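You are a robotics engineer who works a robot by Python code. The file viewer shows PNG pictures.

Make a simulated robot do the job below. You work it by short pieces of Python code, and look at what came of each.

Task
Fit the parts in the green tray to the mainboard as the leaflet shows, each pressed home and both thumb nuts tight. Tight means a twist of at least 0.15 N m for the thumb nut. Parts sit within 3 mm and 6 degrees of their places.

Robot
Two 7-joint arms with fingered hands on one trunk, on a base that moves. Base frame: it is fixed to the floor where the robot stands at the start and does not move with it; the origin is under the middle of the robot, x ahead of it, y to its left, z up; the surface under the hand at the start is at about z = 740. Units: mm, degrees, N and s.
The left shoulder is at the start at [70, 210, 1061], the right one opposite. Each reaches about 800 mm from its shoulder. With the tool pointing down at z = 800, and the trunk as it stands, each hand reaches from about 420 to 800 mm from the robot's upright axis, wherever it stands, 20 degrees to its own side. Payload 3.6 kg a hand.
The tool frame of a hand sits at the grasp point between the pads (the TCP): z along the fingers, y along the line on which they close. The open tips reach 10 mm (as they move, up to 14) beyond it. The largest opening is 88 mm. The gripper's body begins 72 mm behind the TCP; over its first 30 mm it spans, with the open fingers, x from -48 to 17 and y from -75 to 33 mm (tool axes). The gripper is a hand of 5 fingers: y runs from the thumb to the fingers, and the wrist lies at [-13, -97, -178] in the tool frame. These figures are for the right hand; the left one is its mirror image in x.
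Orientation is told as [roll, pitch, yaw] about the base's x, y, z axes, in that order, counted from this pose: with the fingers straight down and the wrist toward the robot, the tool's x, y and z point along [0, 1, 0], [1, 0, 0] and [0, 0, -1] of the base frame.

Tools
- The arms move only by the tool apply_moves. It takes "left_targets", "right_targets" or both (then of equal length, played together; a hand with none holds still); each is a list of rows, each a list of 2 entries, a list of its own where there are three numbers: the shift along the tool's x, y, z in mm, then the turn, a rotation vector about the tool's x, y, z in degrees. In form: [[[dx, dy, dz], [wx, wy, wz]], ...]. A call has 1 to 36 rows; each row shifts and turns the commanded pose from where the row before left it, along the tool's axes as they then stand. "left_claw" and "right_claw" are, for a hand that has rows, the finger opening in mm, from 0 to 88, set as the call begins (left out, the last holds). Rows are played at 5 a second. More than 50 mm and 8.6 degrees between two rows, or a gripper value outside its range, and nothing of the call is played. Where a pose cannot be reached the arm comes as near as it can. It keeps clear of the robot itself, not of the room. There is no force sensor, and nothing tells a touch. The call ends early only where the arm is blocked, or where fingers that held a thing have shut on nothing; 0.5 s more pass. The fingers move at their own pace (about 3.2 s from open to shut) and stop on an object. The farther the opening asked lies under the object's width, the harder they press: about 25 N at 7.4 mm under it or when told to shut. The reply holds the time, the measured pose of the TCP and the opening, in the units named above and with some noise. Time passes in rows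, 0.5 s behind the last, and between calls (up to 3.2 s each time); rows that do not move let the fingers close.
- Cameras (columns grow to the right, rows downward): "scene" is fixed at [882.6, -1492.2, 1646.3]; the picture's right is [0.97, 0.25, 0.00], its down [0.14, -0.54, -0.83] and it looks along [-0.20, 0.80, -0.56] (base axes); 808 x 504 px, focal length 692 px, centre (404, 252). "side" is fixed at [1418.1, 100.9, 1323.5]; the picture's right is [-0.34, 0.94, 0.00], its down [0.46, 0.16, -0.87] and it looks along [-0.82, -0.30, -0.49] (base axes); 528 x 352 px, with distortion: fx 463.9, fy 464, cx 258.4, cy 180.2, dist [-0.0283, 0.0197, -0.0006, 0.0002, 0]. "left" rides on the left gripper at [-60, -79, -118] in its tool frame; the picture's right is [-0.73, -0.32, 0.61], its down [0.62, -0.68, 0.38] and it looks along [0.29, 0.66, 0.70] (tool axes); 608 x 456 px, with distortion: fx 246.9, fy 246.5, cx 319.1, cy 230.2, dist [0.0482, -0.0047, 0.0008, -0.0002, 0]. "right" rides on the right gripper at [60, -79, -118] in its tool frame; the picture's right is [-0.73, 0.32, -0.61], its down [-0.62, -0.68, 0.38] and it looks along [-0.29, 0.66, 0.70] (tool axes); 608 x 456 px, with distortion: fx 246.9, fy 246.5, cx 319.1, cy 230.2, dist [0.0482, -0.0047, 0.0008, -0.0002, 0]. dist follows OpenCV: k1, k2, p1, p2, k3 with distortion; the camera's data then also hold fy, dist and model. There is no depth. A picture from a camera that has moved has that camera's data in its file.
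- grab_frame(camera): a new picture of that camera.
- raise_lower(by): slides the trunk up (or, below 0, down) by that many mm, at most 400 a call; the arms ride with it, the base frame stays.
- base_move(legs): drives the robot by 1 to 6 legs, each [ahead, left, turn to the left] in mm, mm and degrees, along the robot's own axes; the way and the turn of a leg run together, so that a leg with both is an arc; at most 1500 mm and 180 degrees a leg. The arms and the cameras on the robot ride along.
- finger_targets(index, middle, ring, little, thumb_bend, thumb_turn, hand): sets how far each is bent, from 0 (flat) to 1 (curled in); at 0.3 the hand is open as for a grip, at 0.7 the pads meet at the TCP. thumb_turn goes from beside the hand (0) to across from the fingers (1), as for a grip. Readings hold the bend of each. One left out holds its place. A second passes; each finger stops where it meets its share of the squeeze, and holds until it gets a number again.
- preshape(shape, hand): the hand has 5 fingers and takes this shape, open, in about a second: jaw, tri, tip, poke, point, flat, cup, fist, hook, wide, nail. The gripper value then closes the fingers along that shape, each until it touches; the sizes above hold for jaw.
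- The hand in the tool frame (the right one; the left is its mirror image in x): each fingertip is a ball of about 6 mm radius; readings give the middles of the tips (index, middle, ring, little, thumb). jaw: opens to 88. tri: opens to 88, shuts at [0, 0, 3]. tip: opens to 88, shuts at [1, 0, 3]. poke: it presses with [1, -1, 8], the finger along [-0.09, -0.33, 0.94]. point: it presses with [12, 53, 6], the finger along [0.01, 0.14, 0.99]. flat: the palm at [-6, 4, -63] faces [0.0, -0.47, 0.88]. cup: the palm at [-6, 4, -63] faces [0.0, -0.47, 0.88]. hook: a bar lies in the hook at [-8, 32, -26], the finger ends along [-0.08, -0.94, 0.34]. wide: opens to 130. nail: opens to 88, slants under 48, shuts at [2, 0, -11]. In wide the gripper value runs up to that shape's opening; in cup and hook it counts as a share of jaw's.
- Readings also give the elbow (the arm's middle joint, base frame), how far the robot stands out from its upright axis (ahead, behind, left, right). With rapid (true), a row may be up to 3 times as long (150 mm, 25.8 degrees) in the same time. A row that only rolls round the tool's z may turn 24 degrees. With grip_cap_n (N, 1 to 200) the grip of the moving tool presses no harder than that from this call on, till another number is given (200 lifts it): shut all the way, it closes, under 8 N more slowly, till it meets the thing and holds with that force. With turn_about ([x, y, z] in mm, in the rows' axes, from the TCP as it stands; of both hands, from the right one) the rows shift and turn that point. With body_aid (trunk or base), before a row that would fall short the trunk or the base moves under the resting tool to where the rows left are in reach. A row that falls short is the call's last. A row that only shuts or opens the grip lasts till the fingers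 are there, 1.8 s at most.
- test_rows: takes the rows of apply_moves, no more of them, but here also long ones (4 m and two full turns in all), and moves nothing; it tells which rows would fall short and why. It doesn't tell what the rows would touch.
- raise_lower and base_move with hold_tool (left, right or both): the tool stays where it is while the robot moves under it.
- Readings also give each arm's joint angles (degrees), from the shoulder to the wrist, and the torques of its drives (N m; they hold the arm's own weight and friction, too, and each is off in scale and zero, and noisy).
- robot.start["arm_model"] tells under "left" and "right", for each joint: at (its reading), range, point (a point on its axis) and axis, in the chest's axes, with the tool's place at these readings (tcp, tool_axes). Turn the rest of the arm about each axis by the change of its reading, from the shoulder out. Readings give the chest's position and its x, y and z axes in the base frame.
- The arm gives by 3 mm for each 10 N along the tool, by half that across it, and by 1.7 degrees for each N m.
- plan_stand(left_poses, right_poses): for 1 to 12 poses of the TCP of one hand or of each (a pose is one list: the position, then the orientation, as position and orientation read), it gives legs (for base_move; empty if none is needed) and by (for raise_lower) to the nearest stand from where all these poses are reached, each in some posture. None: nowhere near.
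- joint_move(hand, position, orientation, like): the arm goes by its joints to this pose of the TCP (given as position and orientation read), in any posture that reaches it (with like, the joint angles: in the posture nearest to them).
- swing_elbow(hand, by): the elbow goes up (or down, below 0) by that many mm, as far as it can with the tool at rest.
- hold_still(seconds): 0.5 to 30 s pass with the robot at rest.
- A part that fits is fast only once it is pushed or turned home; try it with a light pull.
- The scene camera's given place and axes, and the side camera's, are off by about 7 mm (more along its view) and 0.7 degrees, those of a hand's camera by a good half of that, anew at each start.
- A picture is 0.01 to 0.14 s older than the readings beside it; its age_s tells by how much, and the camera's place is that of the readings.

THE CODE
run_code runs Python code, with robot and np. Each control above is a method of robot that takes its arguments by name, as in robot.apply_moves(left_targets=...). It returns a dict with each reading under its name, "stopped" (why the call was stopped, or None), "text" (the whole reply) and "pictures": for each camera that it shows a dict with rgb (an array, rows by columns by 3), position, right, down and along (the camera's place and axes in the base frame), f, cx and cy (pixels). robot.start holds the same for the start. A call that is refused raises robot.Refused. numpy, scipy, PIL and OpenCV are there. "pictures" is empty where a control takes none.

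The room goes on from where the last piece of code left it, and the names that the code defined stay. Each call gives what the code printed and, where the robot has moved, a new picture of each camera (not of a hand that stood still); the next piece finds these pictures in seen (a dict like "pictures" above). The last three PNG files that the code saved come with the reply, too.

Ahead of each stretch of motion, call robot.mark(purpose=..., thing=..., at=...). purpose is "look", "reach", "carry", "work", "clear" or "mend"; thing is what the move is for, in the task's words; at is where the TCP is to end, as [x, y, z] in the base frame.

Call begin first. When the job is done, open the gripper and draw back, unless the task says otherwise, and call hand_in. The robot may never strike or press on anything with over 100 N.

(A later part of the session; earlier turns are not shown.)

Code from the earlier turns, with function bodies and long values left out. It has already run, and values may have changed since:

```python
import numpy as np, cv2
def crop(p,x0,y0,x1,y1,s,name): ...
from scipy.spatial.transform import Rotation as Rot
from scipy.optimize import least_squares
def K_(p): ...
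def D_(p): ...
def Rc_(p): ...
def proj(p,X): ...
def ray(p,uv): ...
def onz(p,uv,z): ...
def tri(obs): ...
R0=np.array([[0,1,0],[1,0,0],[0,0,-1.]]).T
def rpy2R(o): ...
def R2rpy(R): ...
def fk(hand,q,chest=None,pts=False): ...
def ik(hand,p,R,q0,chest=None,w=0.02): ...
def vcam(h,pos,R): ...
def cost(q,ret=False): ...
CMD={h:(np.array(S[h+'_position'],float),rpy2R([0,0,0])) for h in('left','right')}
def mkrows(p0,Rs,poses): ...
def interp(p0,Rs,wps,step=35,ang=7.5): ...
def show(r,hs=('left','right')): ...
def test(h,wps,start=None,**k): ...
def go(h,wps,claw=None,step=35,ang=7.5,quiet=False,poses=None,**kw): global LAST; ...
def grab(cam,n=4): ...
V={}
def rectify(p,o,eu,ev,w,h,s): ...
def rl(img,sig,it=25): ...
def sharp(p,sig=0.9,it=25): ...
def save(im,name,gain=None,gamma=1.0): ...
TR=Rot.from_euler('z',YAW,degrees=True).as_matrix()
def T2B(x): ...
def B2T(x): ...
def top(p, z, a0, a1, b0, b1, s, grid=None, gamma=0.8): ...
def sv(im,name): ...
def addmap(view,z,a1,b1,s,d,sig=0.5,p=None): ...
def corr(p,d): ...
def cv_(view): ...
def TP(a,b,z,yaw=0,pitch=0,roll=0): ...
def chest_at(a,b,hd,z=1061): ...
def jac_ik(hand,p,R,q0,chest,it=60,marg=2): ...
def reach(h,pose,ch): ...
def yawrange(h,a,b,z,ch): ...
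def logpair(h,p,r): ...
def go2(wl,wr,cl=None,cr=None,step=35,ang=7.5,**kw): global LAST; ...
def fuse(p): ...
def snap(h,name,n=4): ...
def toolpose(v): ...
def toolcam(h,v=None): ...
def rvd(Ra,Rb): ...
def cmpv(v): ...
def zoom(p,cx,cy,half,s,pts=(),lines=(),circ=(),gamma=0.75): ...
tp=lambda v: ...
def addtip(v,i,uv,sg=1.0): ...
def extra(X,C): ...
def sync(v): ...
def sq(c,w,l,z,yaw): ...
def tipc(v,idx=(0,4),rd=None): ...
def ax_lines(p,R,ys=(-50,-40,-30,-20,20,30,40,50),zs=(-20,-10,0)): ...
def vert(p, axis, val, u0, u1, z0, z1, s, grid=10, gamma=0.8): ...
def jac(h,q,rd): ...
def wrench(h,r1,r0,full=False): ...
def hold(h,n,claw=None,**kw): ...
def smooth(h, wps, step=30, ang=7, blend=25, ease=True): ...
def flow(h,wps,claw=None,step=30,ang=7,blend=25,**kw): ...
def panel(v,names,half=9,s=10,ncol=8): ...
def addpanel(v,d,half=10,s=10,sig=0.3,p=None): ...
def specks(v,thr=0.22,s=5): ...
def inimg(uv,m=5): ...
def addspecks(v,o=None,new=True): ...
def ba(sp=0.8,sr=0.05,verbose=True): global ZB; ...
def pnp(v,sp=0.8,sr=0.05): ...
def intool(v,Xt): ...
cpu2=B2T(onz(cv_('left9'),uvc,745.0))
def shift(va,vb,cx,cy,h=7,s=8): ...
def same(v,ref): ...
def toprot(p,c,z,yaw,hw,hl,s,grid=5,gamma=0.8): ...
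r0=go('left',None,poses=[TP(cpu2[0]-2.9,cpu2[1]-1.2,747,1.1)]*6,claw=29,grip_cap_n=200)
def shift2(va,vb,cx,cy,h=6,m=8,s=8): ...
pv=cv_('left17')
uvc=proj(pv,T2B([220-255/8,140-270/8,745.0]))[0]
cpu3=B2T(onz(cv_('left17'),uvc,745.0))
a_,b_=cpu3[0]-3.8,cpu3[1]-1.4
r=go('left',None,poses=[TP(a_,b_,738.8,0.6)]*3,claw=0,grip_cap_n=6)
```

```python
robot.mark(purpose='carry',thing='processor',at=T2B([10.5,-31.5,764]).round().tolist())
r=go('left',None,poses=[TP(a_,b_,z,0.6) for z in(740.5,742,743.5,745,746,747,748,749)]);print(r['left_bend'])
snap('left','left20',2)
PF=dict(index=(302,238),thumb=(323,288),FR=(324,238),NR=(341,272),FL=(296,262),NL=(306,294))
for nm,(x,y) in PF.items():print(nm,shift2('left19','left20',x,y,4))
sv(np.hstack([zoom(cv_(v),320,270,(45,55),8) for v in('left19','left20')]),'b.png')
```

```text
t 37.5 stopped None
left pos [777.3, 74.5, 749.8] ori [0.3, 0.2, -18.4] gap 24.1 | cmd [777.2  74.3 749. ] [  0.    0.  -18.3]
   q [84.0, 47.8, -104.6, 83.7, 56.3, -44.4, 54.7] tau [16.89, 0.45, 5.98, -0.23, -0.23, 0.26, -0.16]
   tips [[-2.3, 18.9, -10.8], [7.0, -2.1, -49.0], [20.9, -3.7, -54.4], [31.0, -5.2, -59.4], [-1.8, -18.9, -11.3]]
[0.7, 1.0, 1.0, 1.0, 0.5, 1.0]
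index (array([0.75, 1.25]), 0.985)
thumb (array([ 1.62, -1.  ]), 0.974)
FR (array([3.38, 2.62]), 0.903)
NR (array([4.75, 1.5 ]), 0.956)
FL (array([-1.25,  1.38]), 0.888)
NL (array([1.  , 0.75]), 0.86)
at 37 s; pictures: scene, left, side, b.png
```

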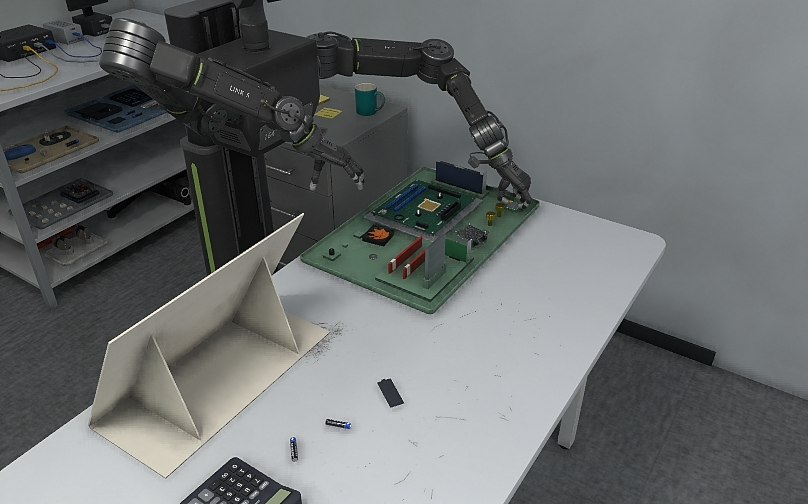

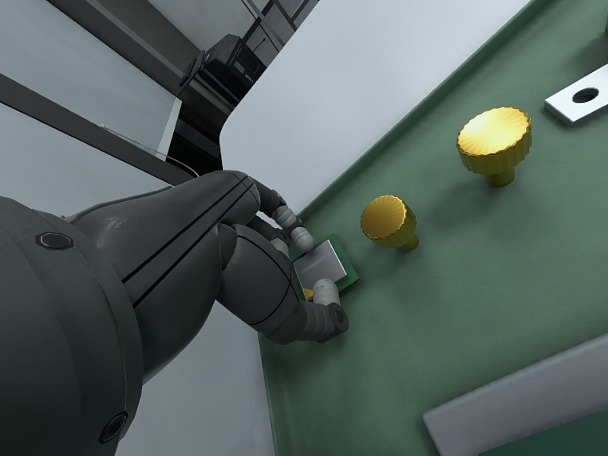

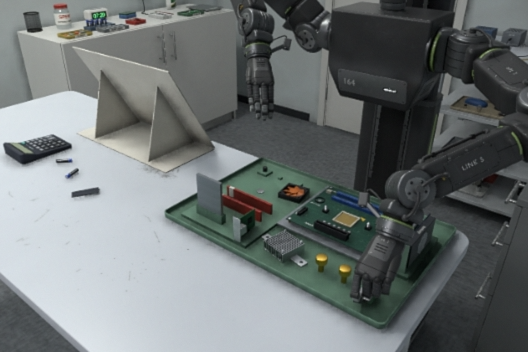

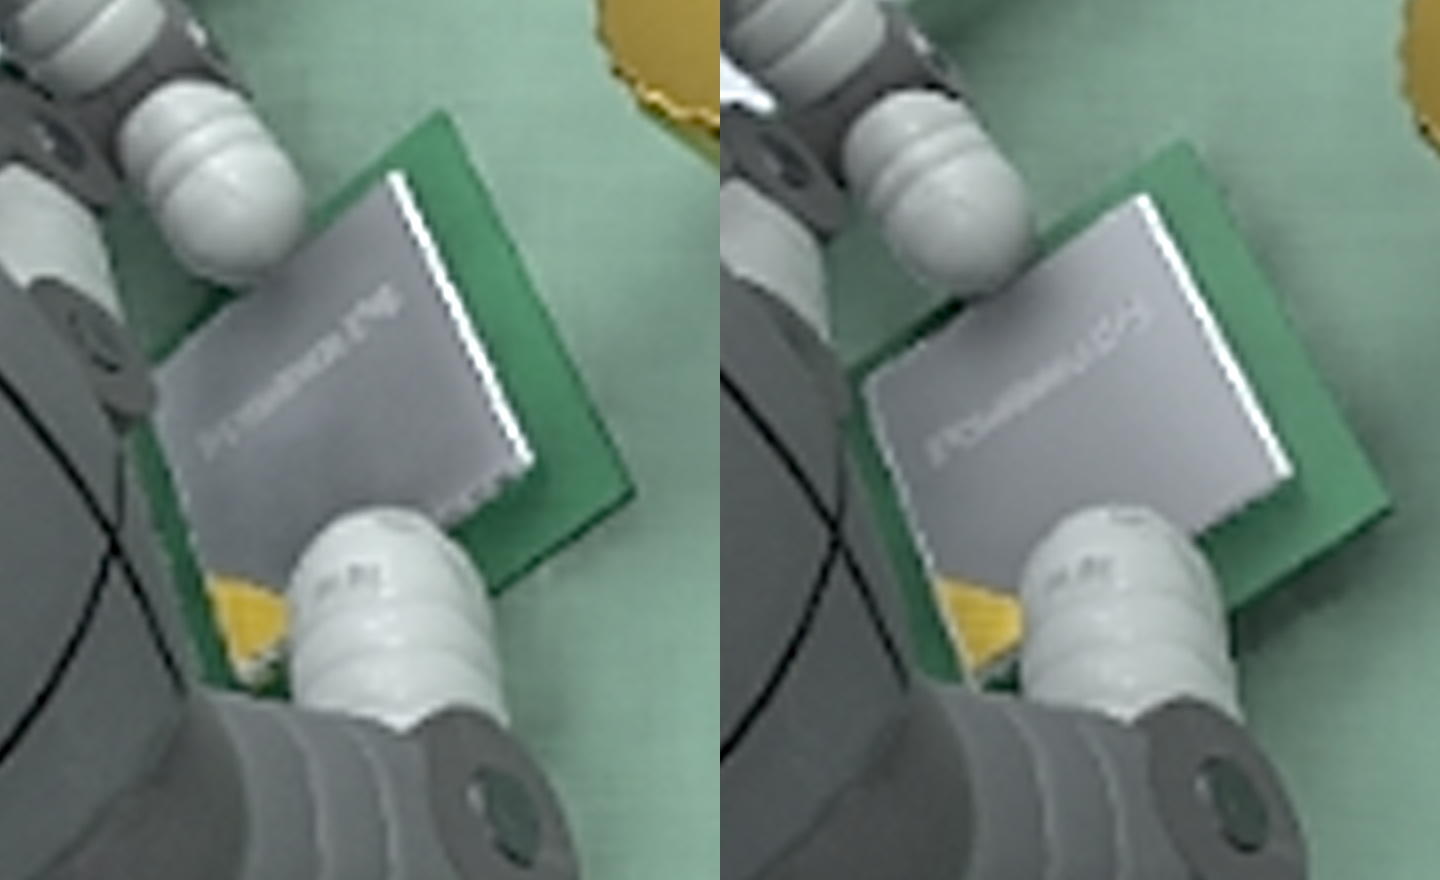

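```python
snap('left','left20b',2)
LAST=r=robot.hold_still(seconds=1.5);show(r,('left',))
snap('left','left21',3)
PF=dict(index=(302,238),thumb=(323,288),FR=(327,240),NR=(345,273),FL=(295,263),NL=(306,294))
for nm,(x,y) in PF.items():print(nm,shift2('left20','left20b',x,y,4,s=16),shift2('left20b','left21',x,y,4,s=16))
def fitpose(cam,M,uv,x0,prior=None):
    M=np.array(M,float);uv=np.array(uv,float)
    def f(x):
        e=(proj(cam,Rot.from_rotvec(np.radians(x[3:])).apply(M)+x[:3])-uv).ravel()/0.3
        return e if prior is None else np.r_[e,(x-x0)/prior]
    r=least_squares(f,np.array(x0,float));return r.x,np.sqrt(np.diag(np.linalg.inv(r.jac.T@r.jac))),np.sqrt((r.fun[:2*len(M)]**2).mean())*0.3
# tool frame of the left hand: x left, y ahead, z down
Mc=[[-14,14,0],[-14,-14,0],[14,-14,0],[14,14,0],[-18.75,18.75,3.1],[-18.75,-18.75,3.1]]
z8=lambda L_,ox=0:[((x-ox)/8+275,y/8+215) for x,y in L_]
print(fitpose(toolcam('left'),Mc,z8([(396,170),(535,460),(243,674),(150,384),(442,110),(635,488)]),[1,3,-4,0,0,0]))
print(fitpose(toolcam('left'),Mc,z8([(1145,194),(1294,471),(973,678),(862,382),(1185,138),(1391,504)],720),[1,3,-4,0,0,0]))
sv(np.hstack([zoom(cv_(v),320,270,(45,55),8) for v in('left20','left21')]),'b.png')
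```

```text
t 39.0 stopped None
left pos [777.5, 74.7, 750.0] ori [0.3, 0.2, -18.4] gap 23.9 | cmd [777.2  74.3 749. ] [  0.    0.  -18.3]
   q [84.0, 47.9, -104.6, 83.7, 56.3, -44.4, 54.7] tau [16.32, -0.33, 5.85, -0.18, -0.32, 0.32, -0.16]
   tips [[-2.3, 18.9, -10.8], [7.0, -2.1, -49.0], [20.9, -3.7, -54.4], [31.0, -5.2, -59.4], [-1.8, -18.9, -11.3]]
index (array([0., 0.]), 0.999) (array([0.06, 0.19]), 0.991)
thumb (array([0., 0.]), 0.997) (array([-0.12, -0.25]), 0.983)
FR (array([0., 0.]), 1.0) (array([0.75, 1.06]), 0.957)
NR (array([0., 0.]), 1.0) (array([1.  , 1.06]), 0.951)
FL (array([0., 0.]), 0.999) (array([-0.62,  0.62]), 0.907)
NL (array([0., 0.]), 1.0) (array([-0.12,  0.5 ]), 0.963)
(array([ 1.22,  2.38, -4.75, -0.25, -0.29,  0.57]), array([0.28, 0.42, 0.57, 0.54, 0.55, 0.26]), np.float64(0.2563156308466604))
(array([ 1.05,  2.26, -2.69, -1.57, 10.62, -1.12]), array([0.27, 0.41, 0.58, 0.64, 0.66, 0.28]), np.float64(0.15079291469883718))
at 39 s; pictures: scene, side, b.png
```

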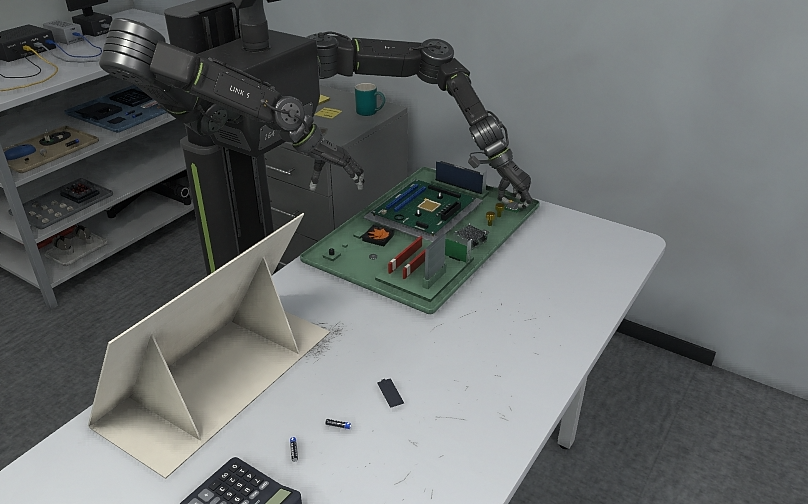

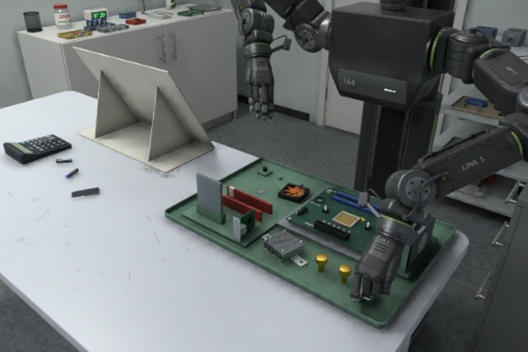

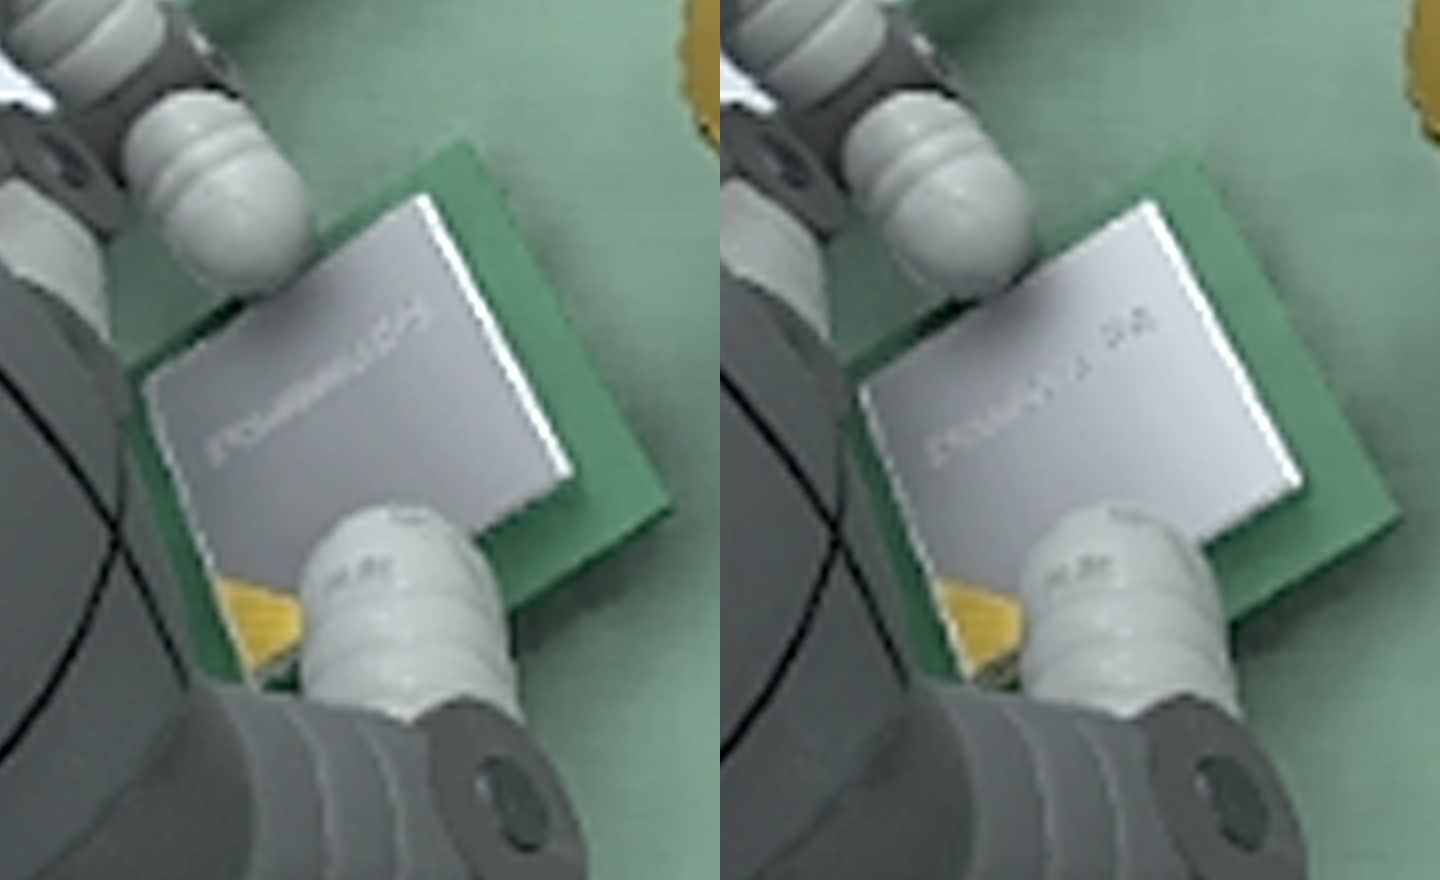

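```python
r=hold('left',2,grip_cap_n=3.5)
snap('left','left22',3)
PF=dict(index=(302,238),thumb=(323,288),FR=(328,241),NR=(346,274),FL=(294,264),NL=(306,294))
if not r['stopped']:
    LAST=r=robot.hold_still(seconds=1.0);show(r,('left',))
    snap('left','left23',3)
    for nm,(x,y) in PF.items():print(nm,shift2('left21','left22',x,y,4,s=16),shift2('left22','left23',x,y,4,s=16))
    sv(np.hstack([zoom(cv_(v),320,270,(45,55),8) for v in('left21','left23')]),'b.png')
```

```text
t 39.9 stopped None
left pos [777.5, 74.7, 750.0] ori [0.3, 0.2, -18.4] gap 23.0 | cmd [777.2  74.3 749. ] [  0.    0.  -18.3]
   q [84.0, 47.9, -104.6, 83.7, 56.3, -44.4, 54.7] tau [16.08, -0.19, 5.79, 0.1, -0.34, 0.38, -0.08]
   tips [[-2.3, 18.1, -10.0], [6.9, -2.0, -47.4], [21.7, -5.3, -52.6], [31.0, -6.1, -58.1], [-1.3, -18.2, -10.9]]
t 40.9 stopped None
left pos [777.5, 74.7, 750.0] ori [0.3, 0.2, -18.4] gap 22.9 | cmd [777.2  74.3 749. ] [  0.    0.  -18.3]
   q [84.0, 47.9, -104.6, 83.7, 56.3, -44.4, 54.7] tau [16.39, -0.02, 6.15, -0.31, -0.35, 0.41, -0.1]
   tips [[-2.3, 18.1, -10.0], [7.1, -2.0, -45.7], [21.0, -4.8, -51.7], [29.9, -5.3, -57.6], [-2.4, -19.3, -11.4]]
index (array([0.5 , 0.06]), 0.99) (array([-0.06,  0.12]), 0.994)
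thumb (array([-1.25,  0.69]), 0.972) (array([ 1.38, -0.5 ]), 0.958)
FR (array([0.69, 1.06]), 0.983) (array([-0.38, -0.75]), 0.984)
NR (array([-0.75,  1.81]), 0.981) (array([ 0.62, -1.88]), 0.982)
FL (array([ 0.06, -1.  ]), 0.937) (array([0.94, 2.94]), 0.886)
NL (array([-1.25,  0.06]), 0.939) (array([ 1.25, -0.25]), 0.927)
at 41 s; pictures: scene, side, b.png
```

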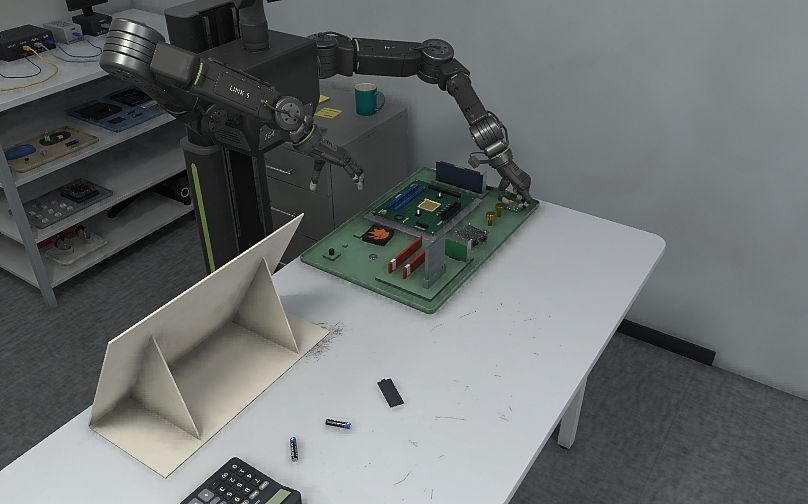

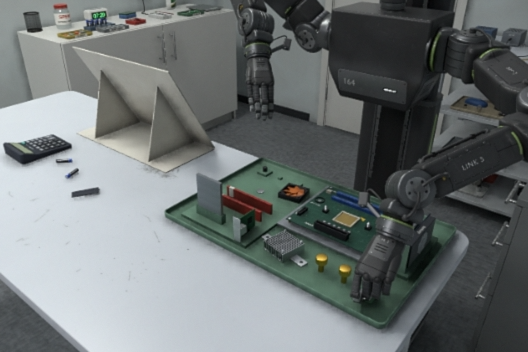

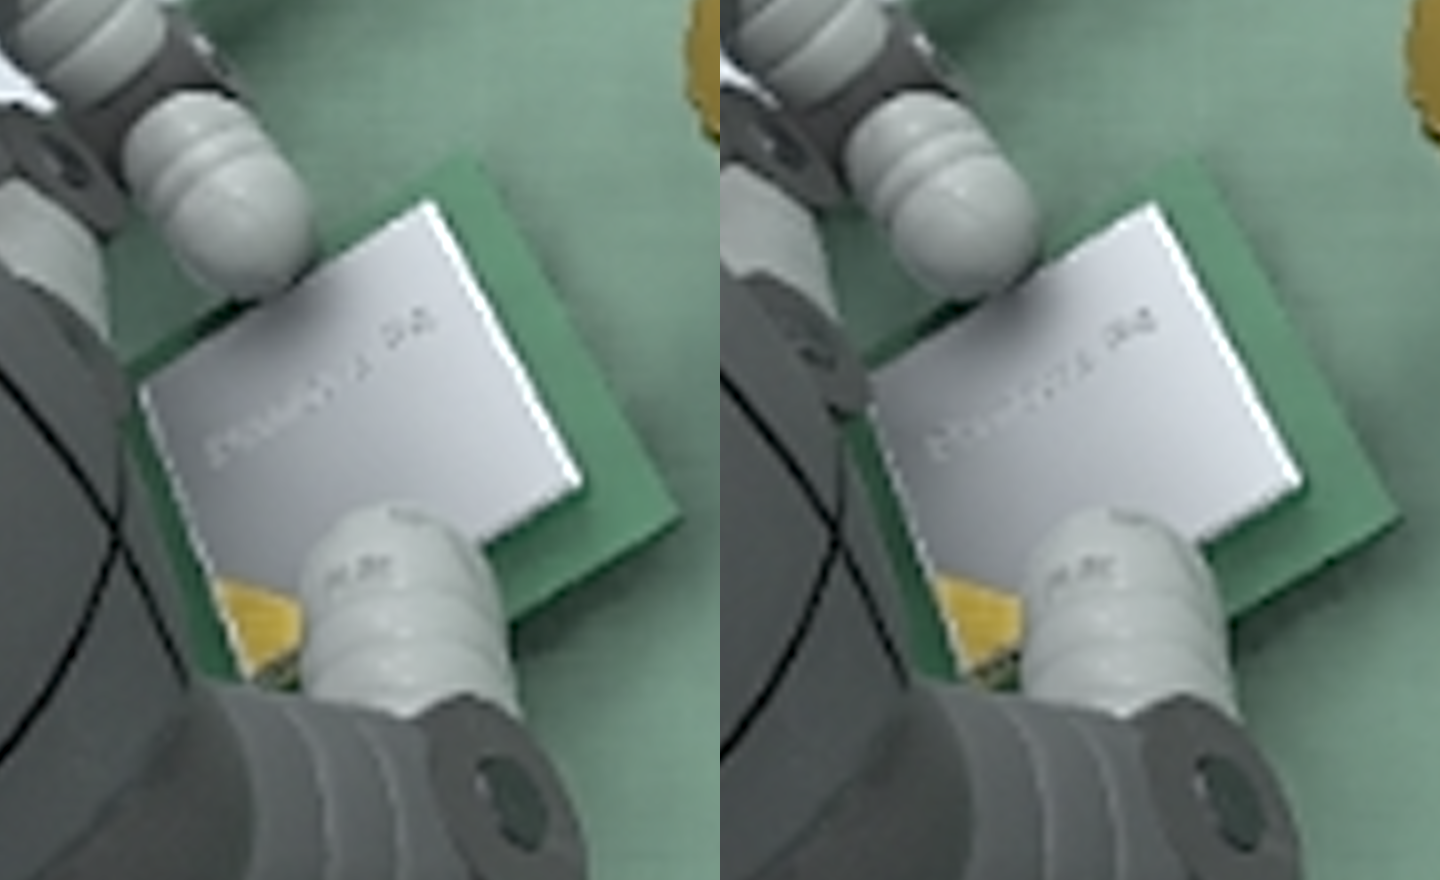

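```python
r=flow('left',[TP(171,98,783,0.6),TP(135,60,796,0.6),TP(55,-28,795,0.6),TP(12,-31.5,786,0.6),TP(11.5,-31.5,776,0.6)],step=24,blend=15)
snap('left','left24',3);cmpv('left24')
print(addspecks('left24'));pnp('left24',sr=0.1)
sv(top(cv_('left24'),765.9,-60,70,-150,10,8,10),'a.png')
sv(np.hstack([zoom(cv_(v),320,270,(45,55),8) for v in('left23','left24')]),'b.png')
```

```text
t 44.1 stopped None
left pos [570.9, 1.9, 777.6] ori [0.4, 0.2, -18.2] gap 23.0 | cmd [570.7   1.5 776. ] [  0.    0.  -18.3]
   q [87.9, 47.1, -109.4, 128.1, 37.2, -74.1, 94.1] tau [12.57, -1.04, 5.53, 0.49, -0.64, 0.14, -0.15]
   tips [[-2.3, 18.1, -10.0], [7.1, -2.0, -45.7], [21.0, -4.8, -51.7], [29.9, -5.3, -57.6], [-2.4, -19.3, -11.4]]
left24 tool(T) [ 11.62 -30.9  777.49] read [-0.05 -0.12  0.11] [-0.01  0.03  0.04] cam [ 0.09  0.22 -0.2 ] [ 0.01 -0.03 -0.04] cmd [-0.12 -0.6  -1.49] [-0.41 -0.18 -0.06]
24
left24 pnp n 29 rms px 0.39
left24 tool(T) [ 10.53 -31.69 776.59] read [1.05 0.67 1.01] [-0.03 -0.01  0.01] cam [1.18 1.01 0.71] [-0.   -0.06 -0.06] cmd [ 0.97  0.19 -0.59] [-0.43 -0.22 -0.09]
at 44 s; pictures: scene, left, side, a.png, b.png
```

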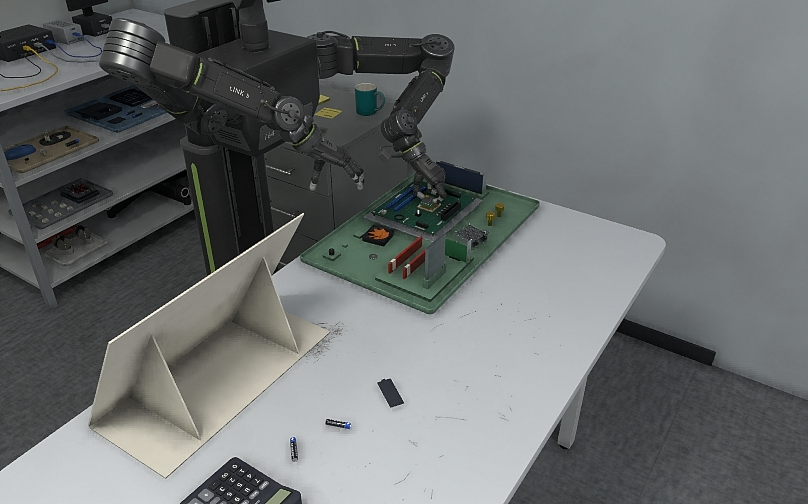

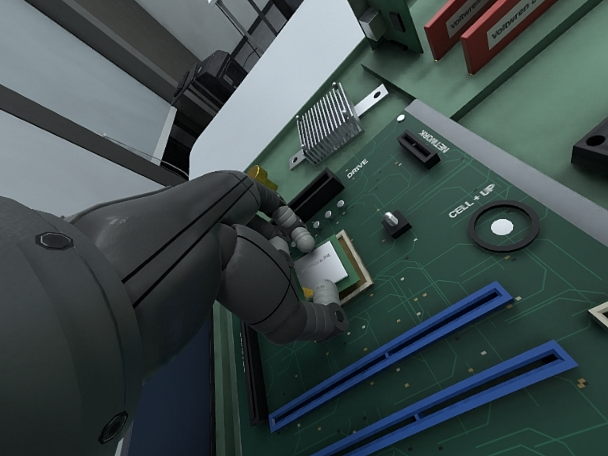

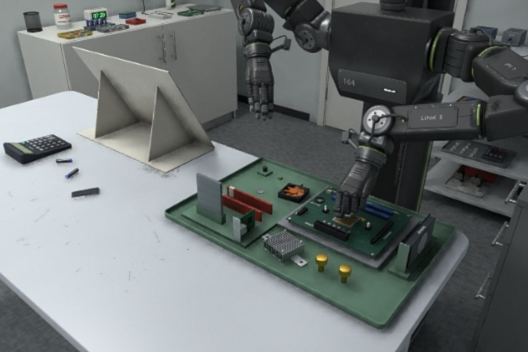

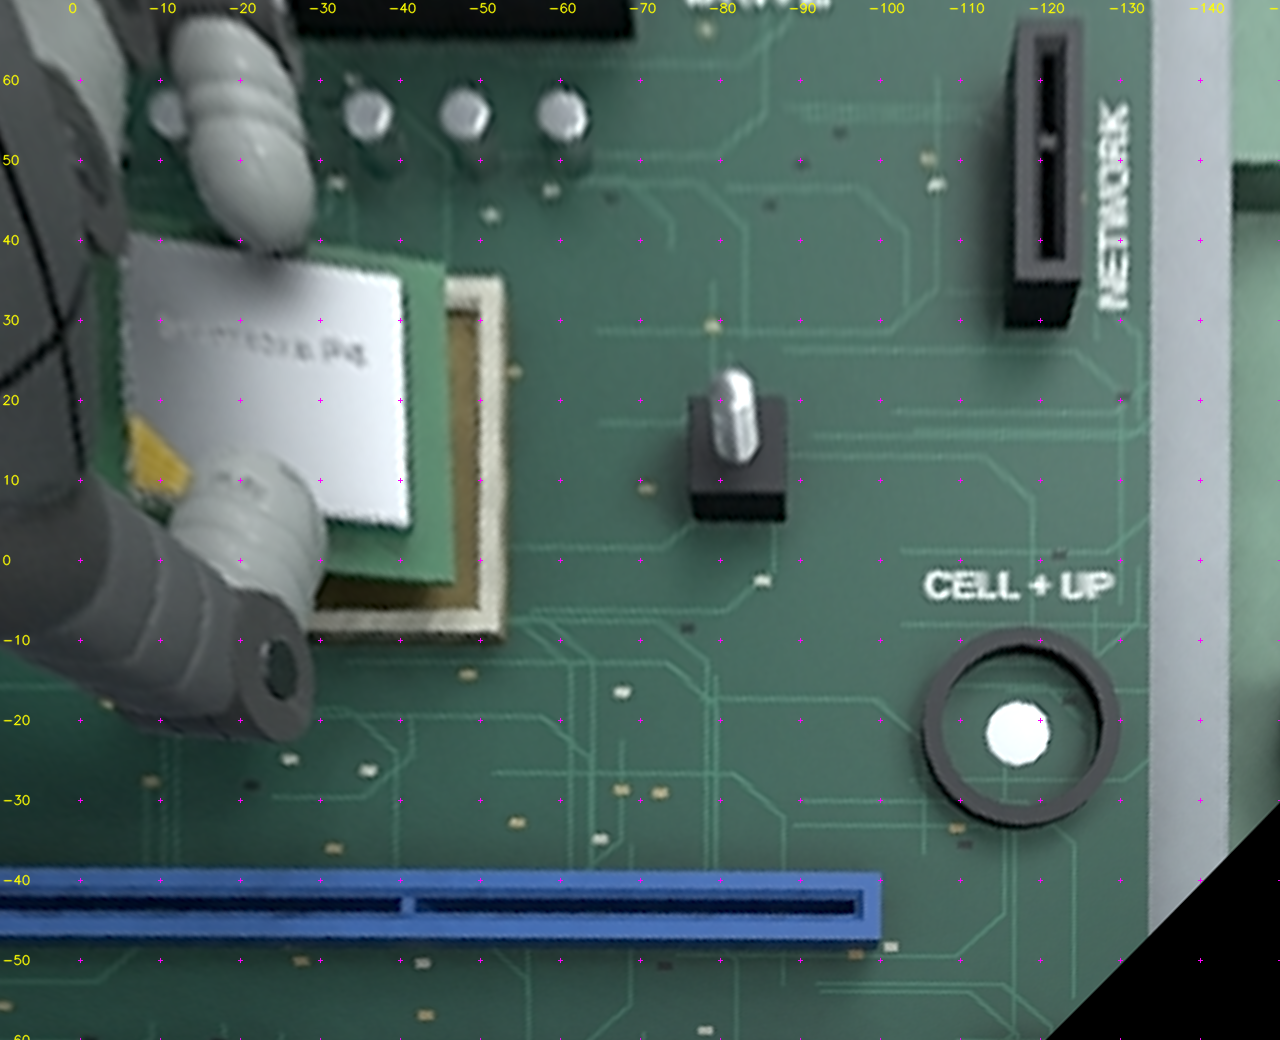

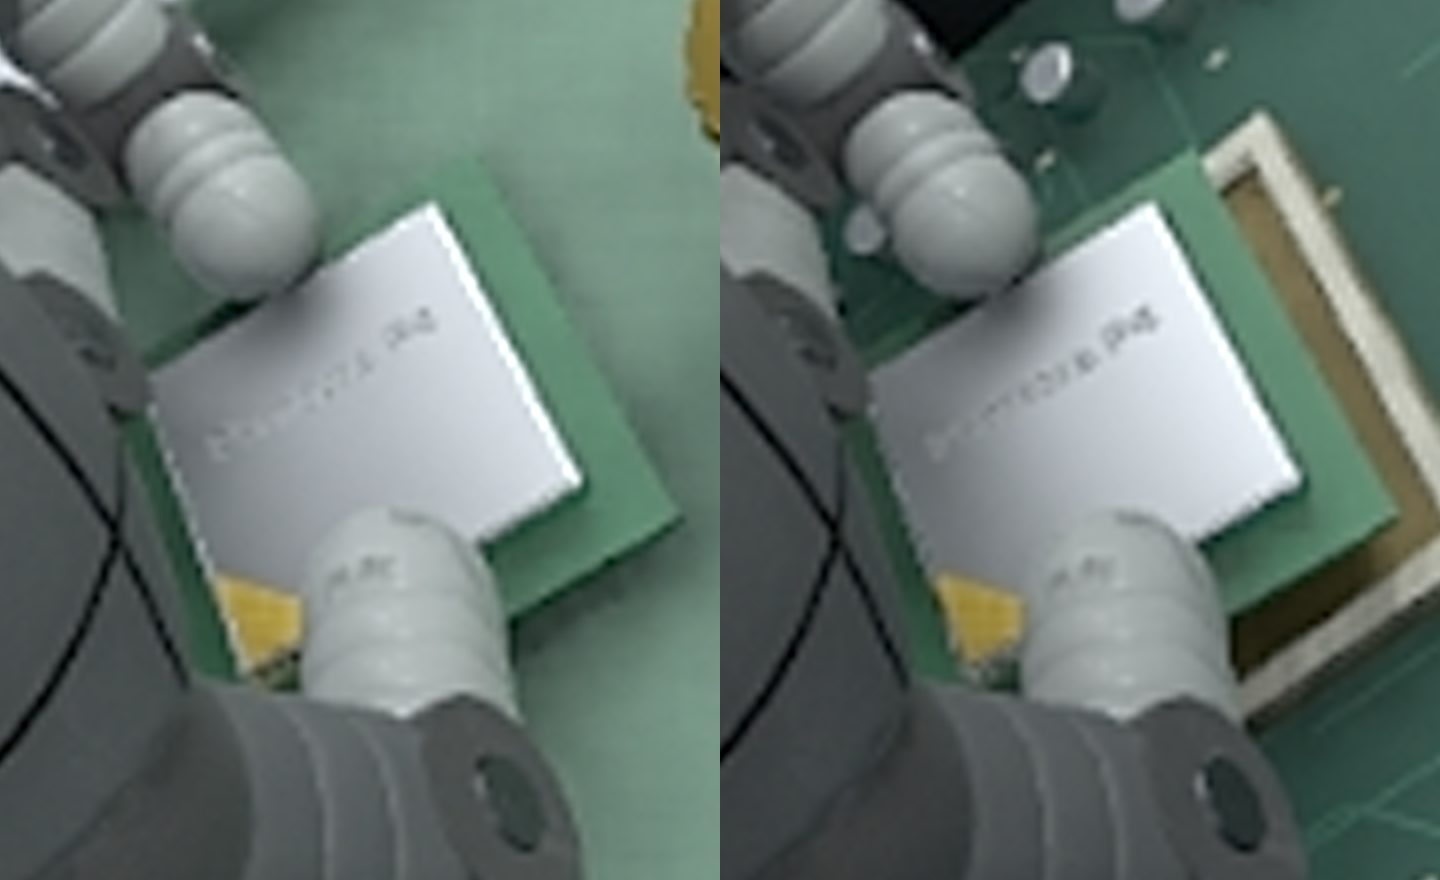

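```python
addmap('left24',765.9,70,10,8,dict(kFR=(503,275),kNR=(503,630),c6=(562,116)),0.3,cv_('left24'))
ba(sr=0.08)
for v in('left0','left1','right0','right1','left8b','left24'):addspecks(v)
ba(sr=0.08,verbose=False);cmpv('left24')
xc,sd_,rms=fitpose(toolcam('left'),Mc,z8([(1155,200),(1303,484),(966,676),(862,380),(1195,146),(1398,513)],720),[1,3,-4,0,0,0]);print(xc,sd_,rms)
def boxl(w,l,z): return np.array([[-w/2,l/2,z],[-w/2,-l/2,z],[w/2,-l/2,z],[w/2,l/2,z],[-w/2,l/2,z]])
ap=lambda x,M:Rot.from_rotvec(np.radians(x[3:])).apply(M)+x[:3]
sv(np.hstack([zoom(toolcam('left','left24'),328,268,(42,44),9.5),zoom(toolcam('left','left24'),328,268,(42,44),9.5,lines=[ap(xc,boxl(28,28,0)),ap(xc,boxl(37.5,37.5,3.1))])]),'a.png')
sv(np.hstack([top(cv_(v),765.6,-15,42,-59,-2,7,5) for v in('left24','left1','left0','right1')]),'b.png')
print([B2T(cv_(v)['position']) for v in('left24','left1','left0','right1')])
```

```text
shift of the map [-0.01 -0.06  0.57] ZB 761.68
left0 n40 0.13 | left1 n31 0.12 | left10 n3 0.05 | left12 n3 0.22 | left17 n3 0.13 | left2 n6 0.10 | left24 n27 0.06 | left3 n4 0.62 !nut2 | left5 n2 0.11 | left8b n10 0.10 | left9 n3 0.14 | right0 n25 0.24 | right1 n39 0.20 | scene0 n13 0.31 | side0 n17 0.15
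left [ 0.21  3.58 -0.44 -0.05  0.1   0.11] +- [0.4  0.39 0.93 0.09 0.09 0.09]
right [ 0.31 -2.37 -0.72 -0.12  0.25 -0.05] +- [0.5  0.54 0.95 0.11 0.1  0.09]
{'buz': [-73.1, -320.0, 760.5], 'c1': [55.0, -0.3, 767.3], 'c6': [54.7, -60.6, 767.3], 'coin': [9.5, -270.5, 743.5], 'cpu': [188.6, 133.9, 745.6], 'frFL': [104.5, 89.4, 749.9], 'hold': [-19.9, -118.1, 762.1], 'hsL': [175.1, -36.8, 745.8], 'hsR': [151.9, -138.1, 745.8], 'kFL': [36.0, -7.8, 766.2], 'kFR': [35.9, -52.8, 766.1], 'kNL': [-8.3, -7.8, 766.2], 'kNR': [-8.5, -52.6, 766.2], 'nut1': [169.4, 54.1, 774.5], 'nut2': [169.3, 4.2, 774.5], 'sFL': [85.4, 68.7, 762.2], 'sFR': [84.5, -129.7, 762.2], 'sNL': [-86.6, 69.1, 762.2], 'sNR': [-87.8, -128.8, 762.2], 'tri': [-12.7, -3.4, 762.1]}
shift of the map [-0.05 -0.    0.06] ZB 761.74
left24 tool(T) [ 10.76 -31.51 776.87] read [0.81 0.49 0.73] [ 0.01 -0.01  0.04] cam [0.95 0.83 0.43] [ 0.03 -0.06 -0.03] cmd [ 0.74  0.01 -0.87] [-0.39 -0.21 -0.06]
[ 0.44  1.37 -3.37 -0.96 13.69 -0.67] [0.27 0.4  0.58 0.64 0.67 0.28] 0.26986628057441264
[array([-69.95, -91.31, 893.59]), array([  21.3 ,  -74.45, 1101.99]), array([-114.42,   17.72, 1102.03]), array([-158.77, -321.34, 1051.52])]
at 44 s; pictures: a.png, b.png
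```

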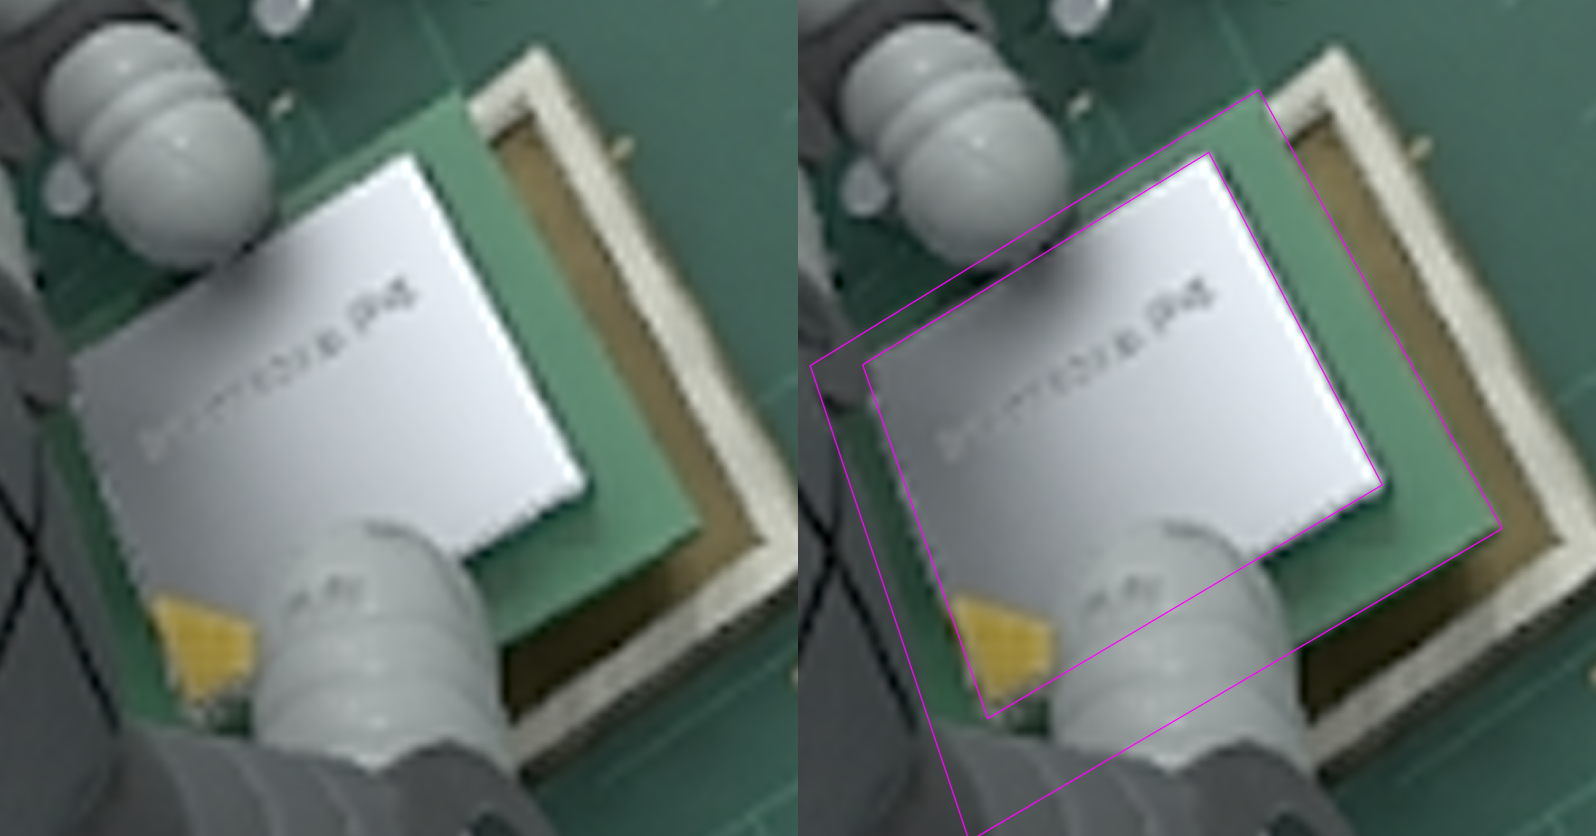

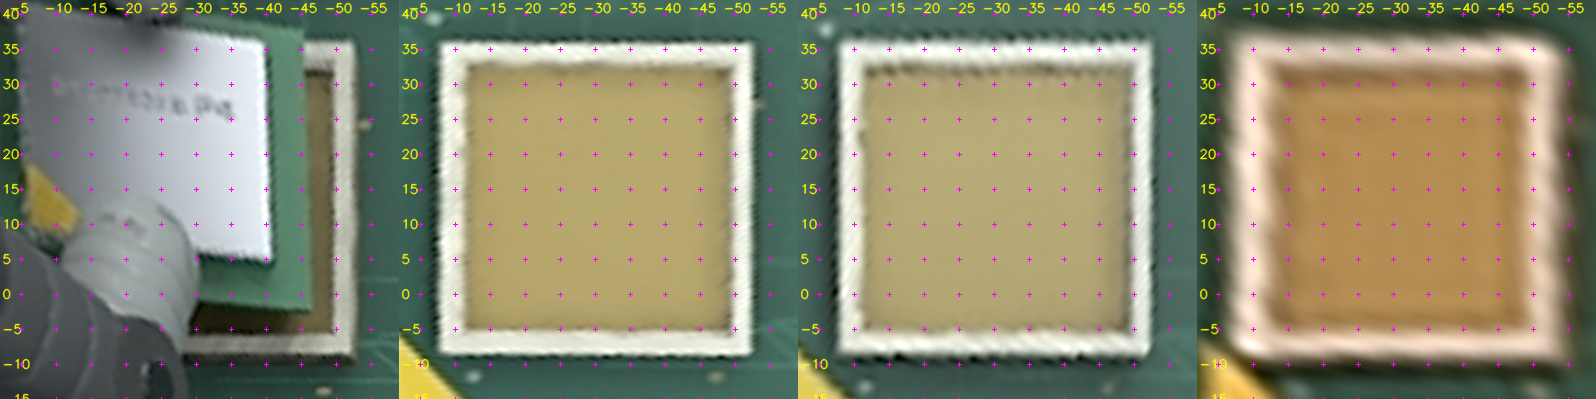

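```python
BY=-0.25
def handfor(x,a,b,z,yaw=BY,pitch=0,roll=0):
    Rt=TR@Rot.from_euler('xyz',[roll,pitch,yaw],degrees=True).as_matrix()@R0
    R=Rt@Rot.from_rotvec(np.radians(x[3:])).as_matrix().T
    return T2B([a,b,z])-R@x[:3],R
def loc(h,name,n=3,sr=0.1,new=True):
    snap(h,name,n);k=addspecks(name,new=False)
    if k>=4:
        pnp0(name,sr);addspecks(name,new=new);pnp(name,sr=sr)
    else: print('few specks',k);cmpv(name)
def pnp0(v,sr):
    import io,contextlib
    with contextlib.redirect_stdout(io.StringIO()): pnp(v,sr=sr)
xc[:3]=[0.9,2.0,-2.47];sync('left24')
W=[handfor(xc,13.7,-30.1,775,roll=2),handfor(xc,13.7,-30.1,772,roll=2)]
print(R2rpy(W[-1][1]));t=test('left',W+[handfor(xc,13.7,-30.1,766,roll=2)])
if t['text'].startswith('every row'):
    r=flow('left',W,step=8,ang=4,blend=2);r0=r
    loc('left','left25')
    sv(np.hstack([zoom(toolcam('left','left25'),328,268,(42,44),9.5),top(cv_('left25'),765.8,-15,42,-59,-2,836/57,5)[:836]]),'a.png')
```

```text
[-11.69   0.9  -19.89]
every row is in reach
left fingertips at the last pose, as now bent (base frame): [[588.0, -4.0, 773.0], [576.0, 17.0, 807.0], [578.0, 33.0, 810.0], [580.0, 42.0, 813.0], [554.0, 8.0, 775.0]]
t 45.6 stopped None
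left pos [571.8, 1.4, 770.5] ori [-11.8, 0.8, -19.9] gap 23.0 | cmd [570.8   1.5 769.8] [-11.7   0.9 -19.9]
   q [84.0, 55.1, -107.4, 127.6, 35.3, -58.9, 93.6] tau [11.87, 0.33, 5.32, 0.98, -0.61, 0.15, -0.09]
   tips [[-2.3, 18.1, -10.0], [7.1, -2.0, -45.7], [21.0, -4.8, -51.7], [29.9, -5.3, -57.6], [-2.4, -19.3, -11.4]]
left25 pnp n 25 rms px 0.41
left25 tool(T) [ 11.79 -30.75 770.71] read [ 0.79 -0.46 -0.21] [-0.05  0.04  0.08] cam [ 0.51 -0.56 -0.59] [ 0.01 -0.05 -0.03] cmd [-0.15 -0.7  -0.91] [0.06 0.15 0.09]
at 46 s; pictures: scene, left, side, a.png
```

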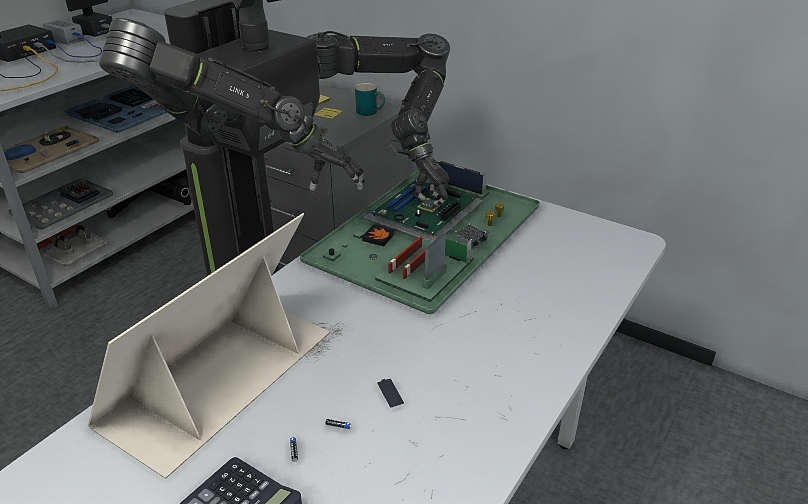

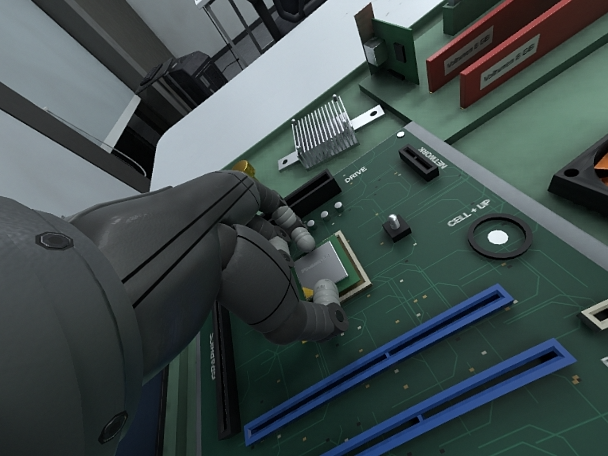

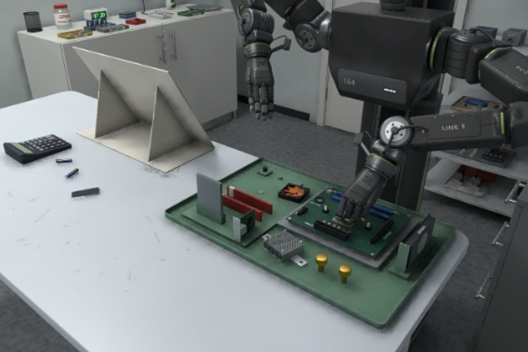

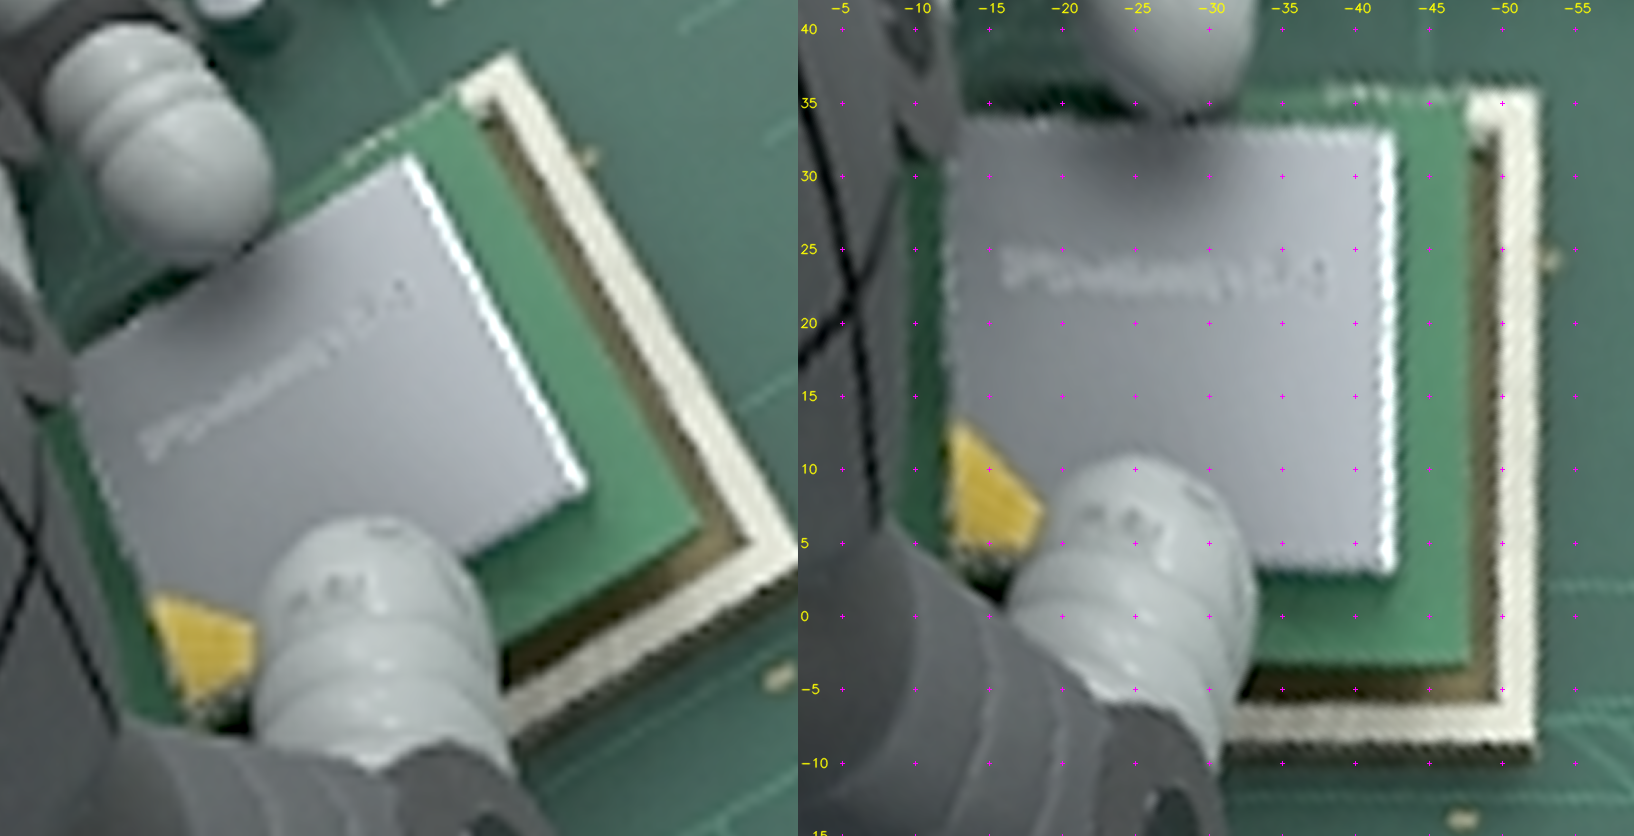

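```python
sync('left25')
r=go('left',None,poses=[handfor(xc,13.7,-30.1,z,roll=ro) for z,ro in((772,2),(770.5,1.5),(769,1),(767.3,1))]);print(wrench('left',r,r0))
loc('left','left26')
sv(np.hstack([zoom(toolcam('left','left26'),328,268,(42,44),9.5),top(cv_('left26'),765.8,-15,42,-59,-2,836/57,5)[:836]]),'a.png')
```

```text
t 46.7 stopped None
left pos [572.5, 0.5, 765.6] ori [-12.7, 0.7, -19.9] gap 23.4 | cmd [570.8   1.4 765.1] [-12.7   0.9 -19.9]
   q [82.8, 55.3, -107.3, 127.2, 34.2, -57.6, 94.1] tau [10.75, 0.17, 4.8, 1.24, -0.26, 0.31, -0.1]
   tips [[-2.3, 18.1, -10.0], [7.1, -2.0, -45.7], [21.0, -4.8, -51.7], [29.9, -5.3, -57.6], [-2.4, -19.3, -11.4]]
[1.02 1.03 1.73]
left26 pnp n 27 rms px 0.43
left26 tool(T) [ 11.66 -31.17 765.45] read [ 1.88 -0.66  0.15] [-0.01 -0.05  0.06] cam [ 0.29 -0.18 -2.44] [-0.03 -0.01 -0.08] cmd [-0.02 -0.32 -0.33] [0.   0.14 0.05]
at 47 s; pictures: scene, left, side, a.png
```

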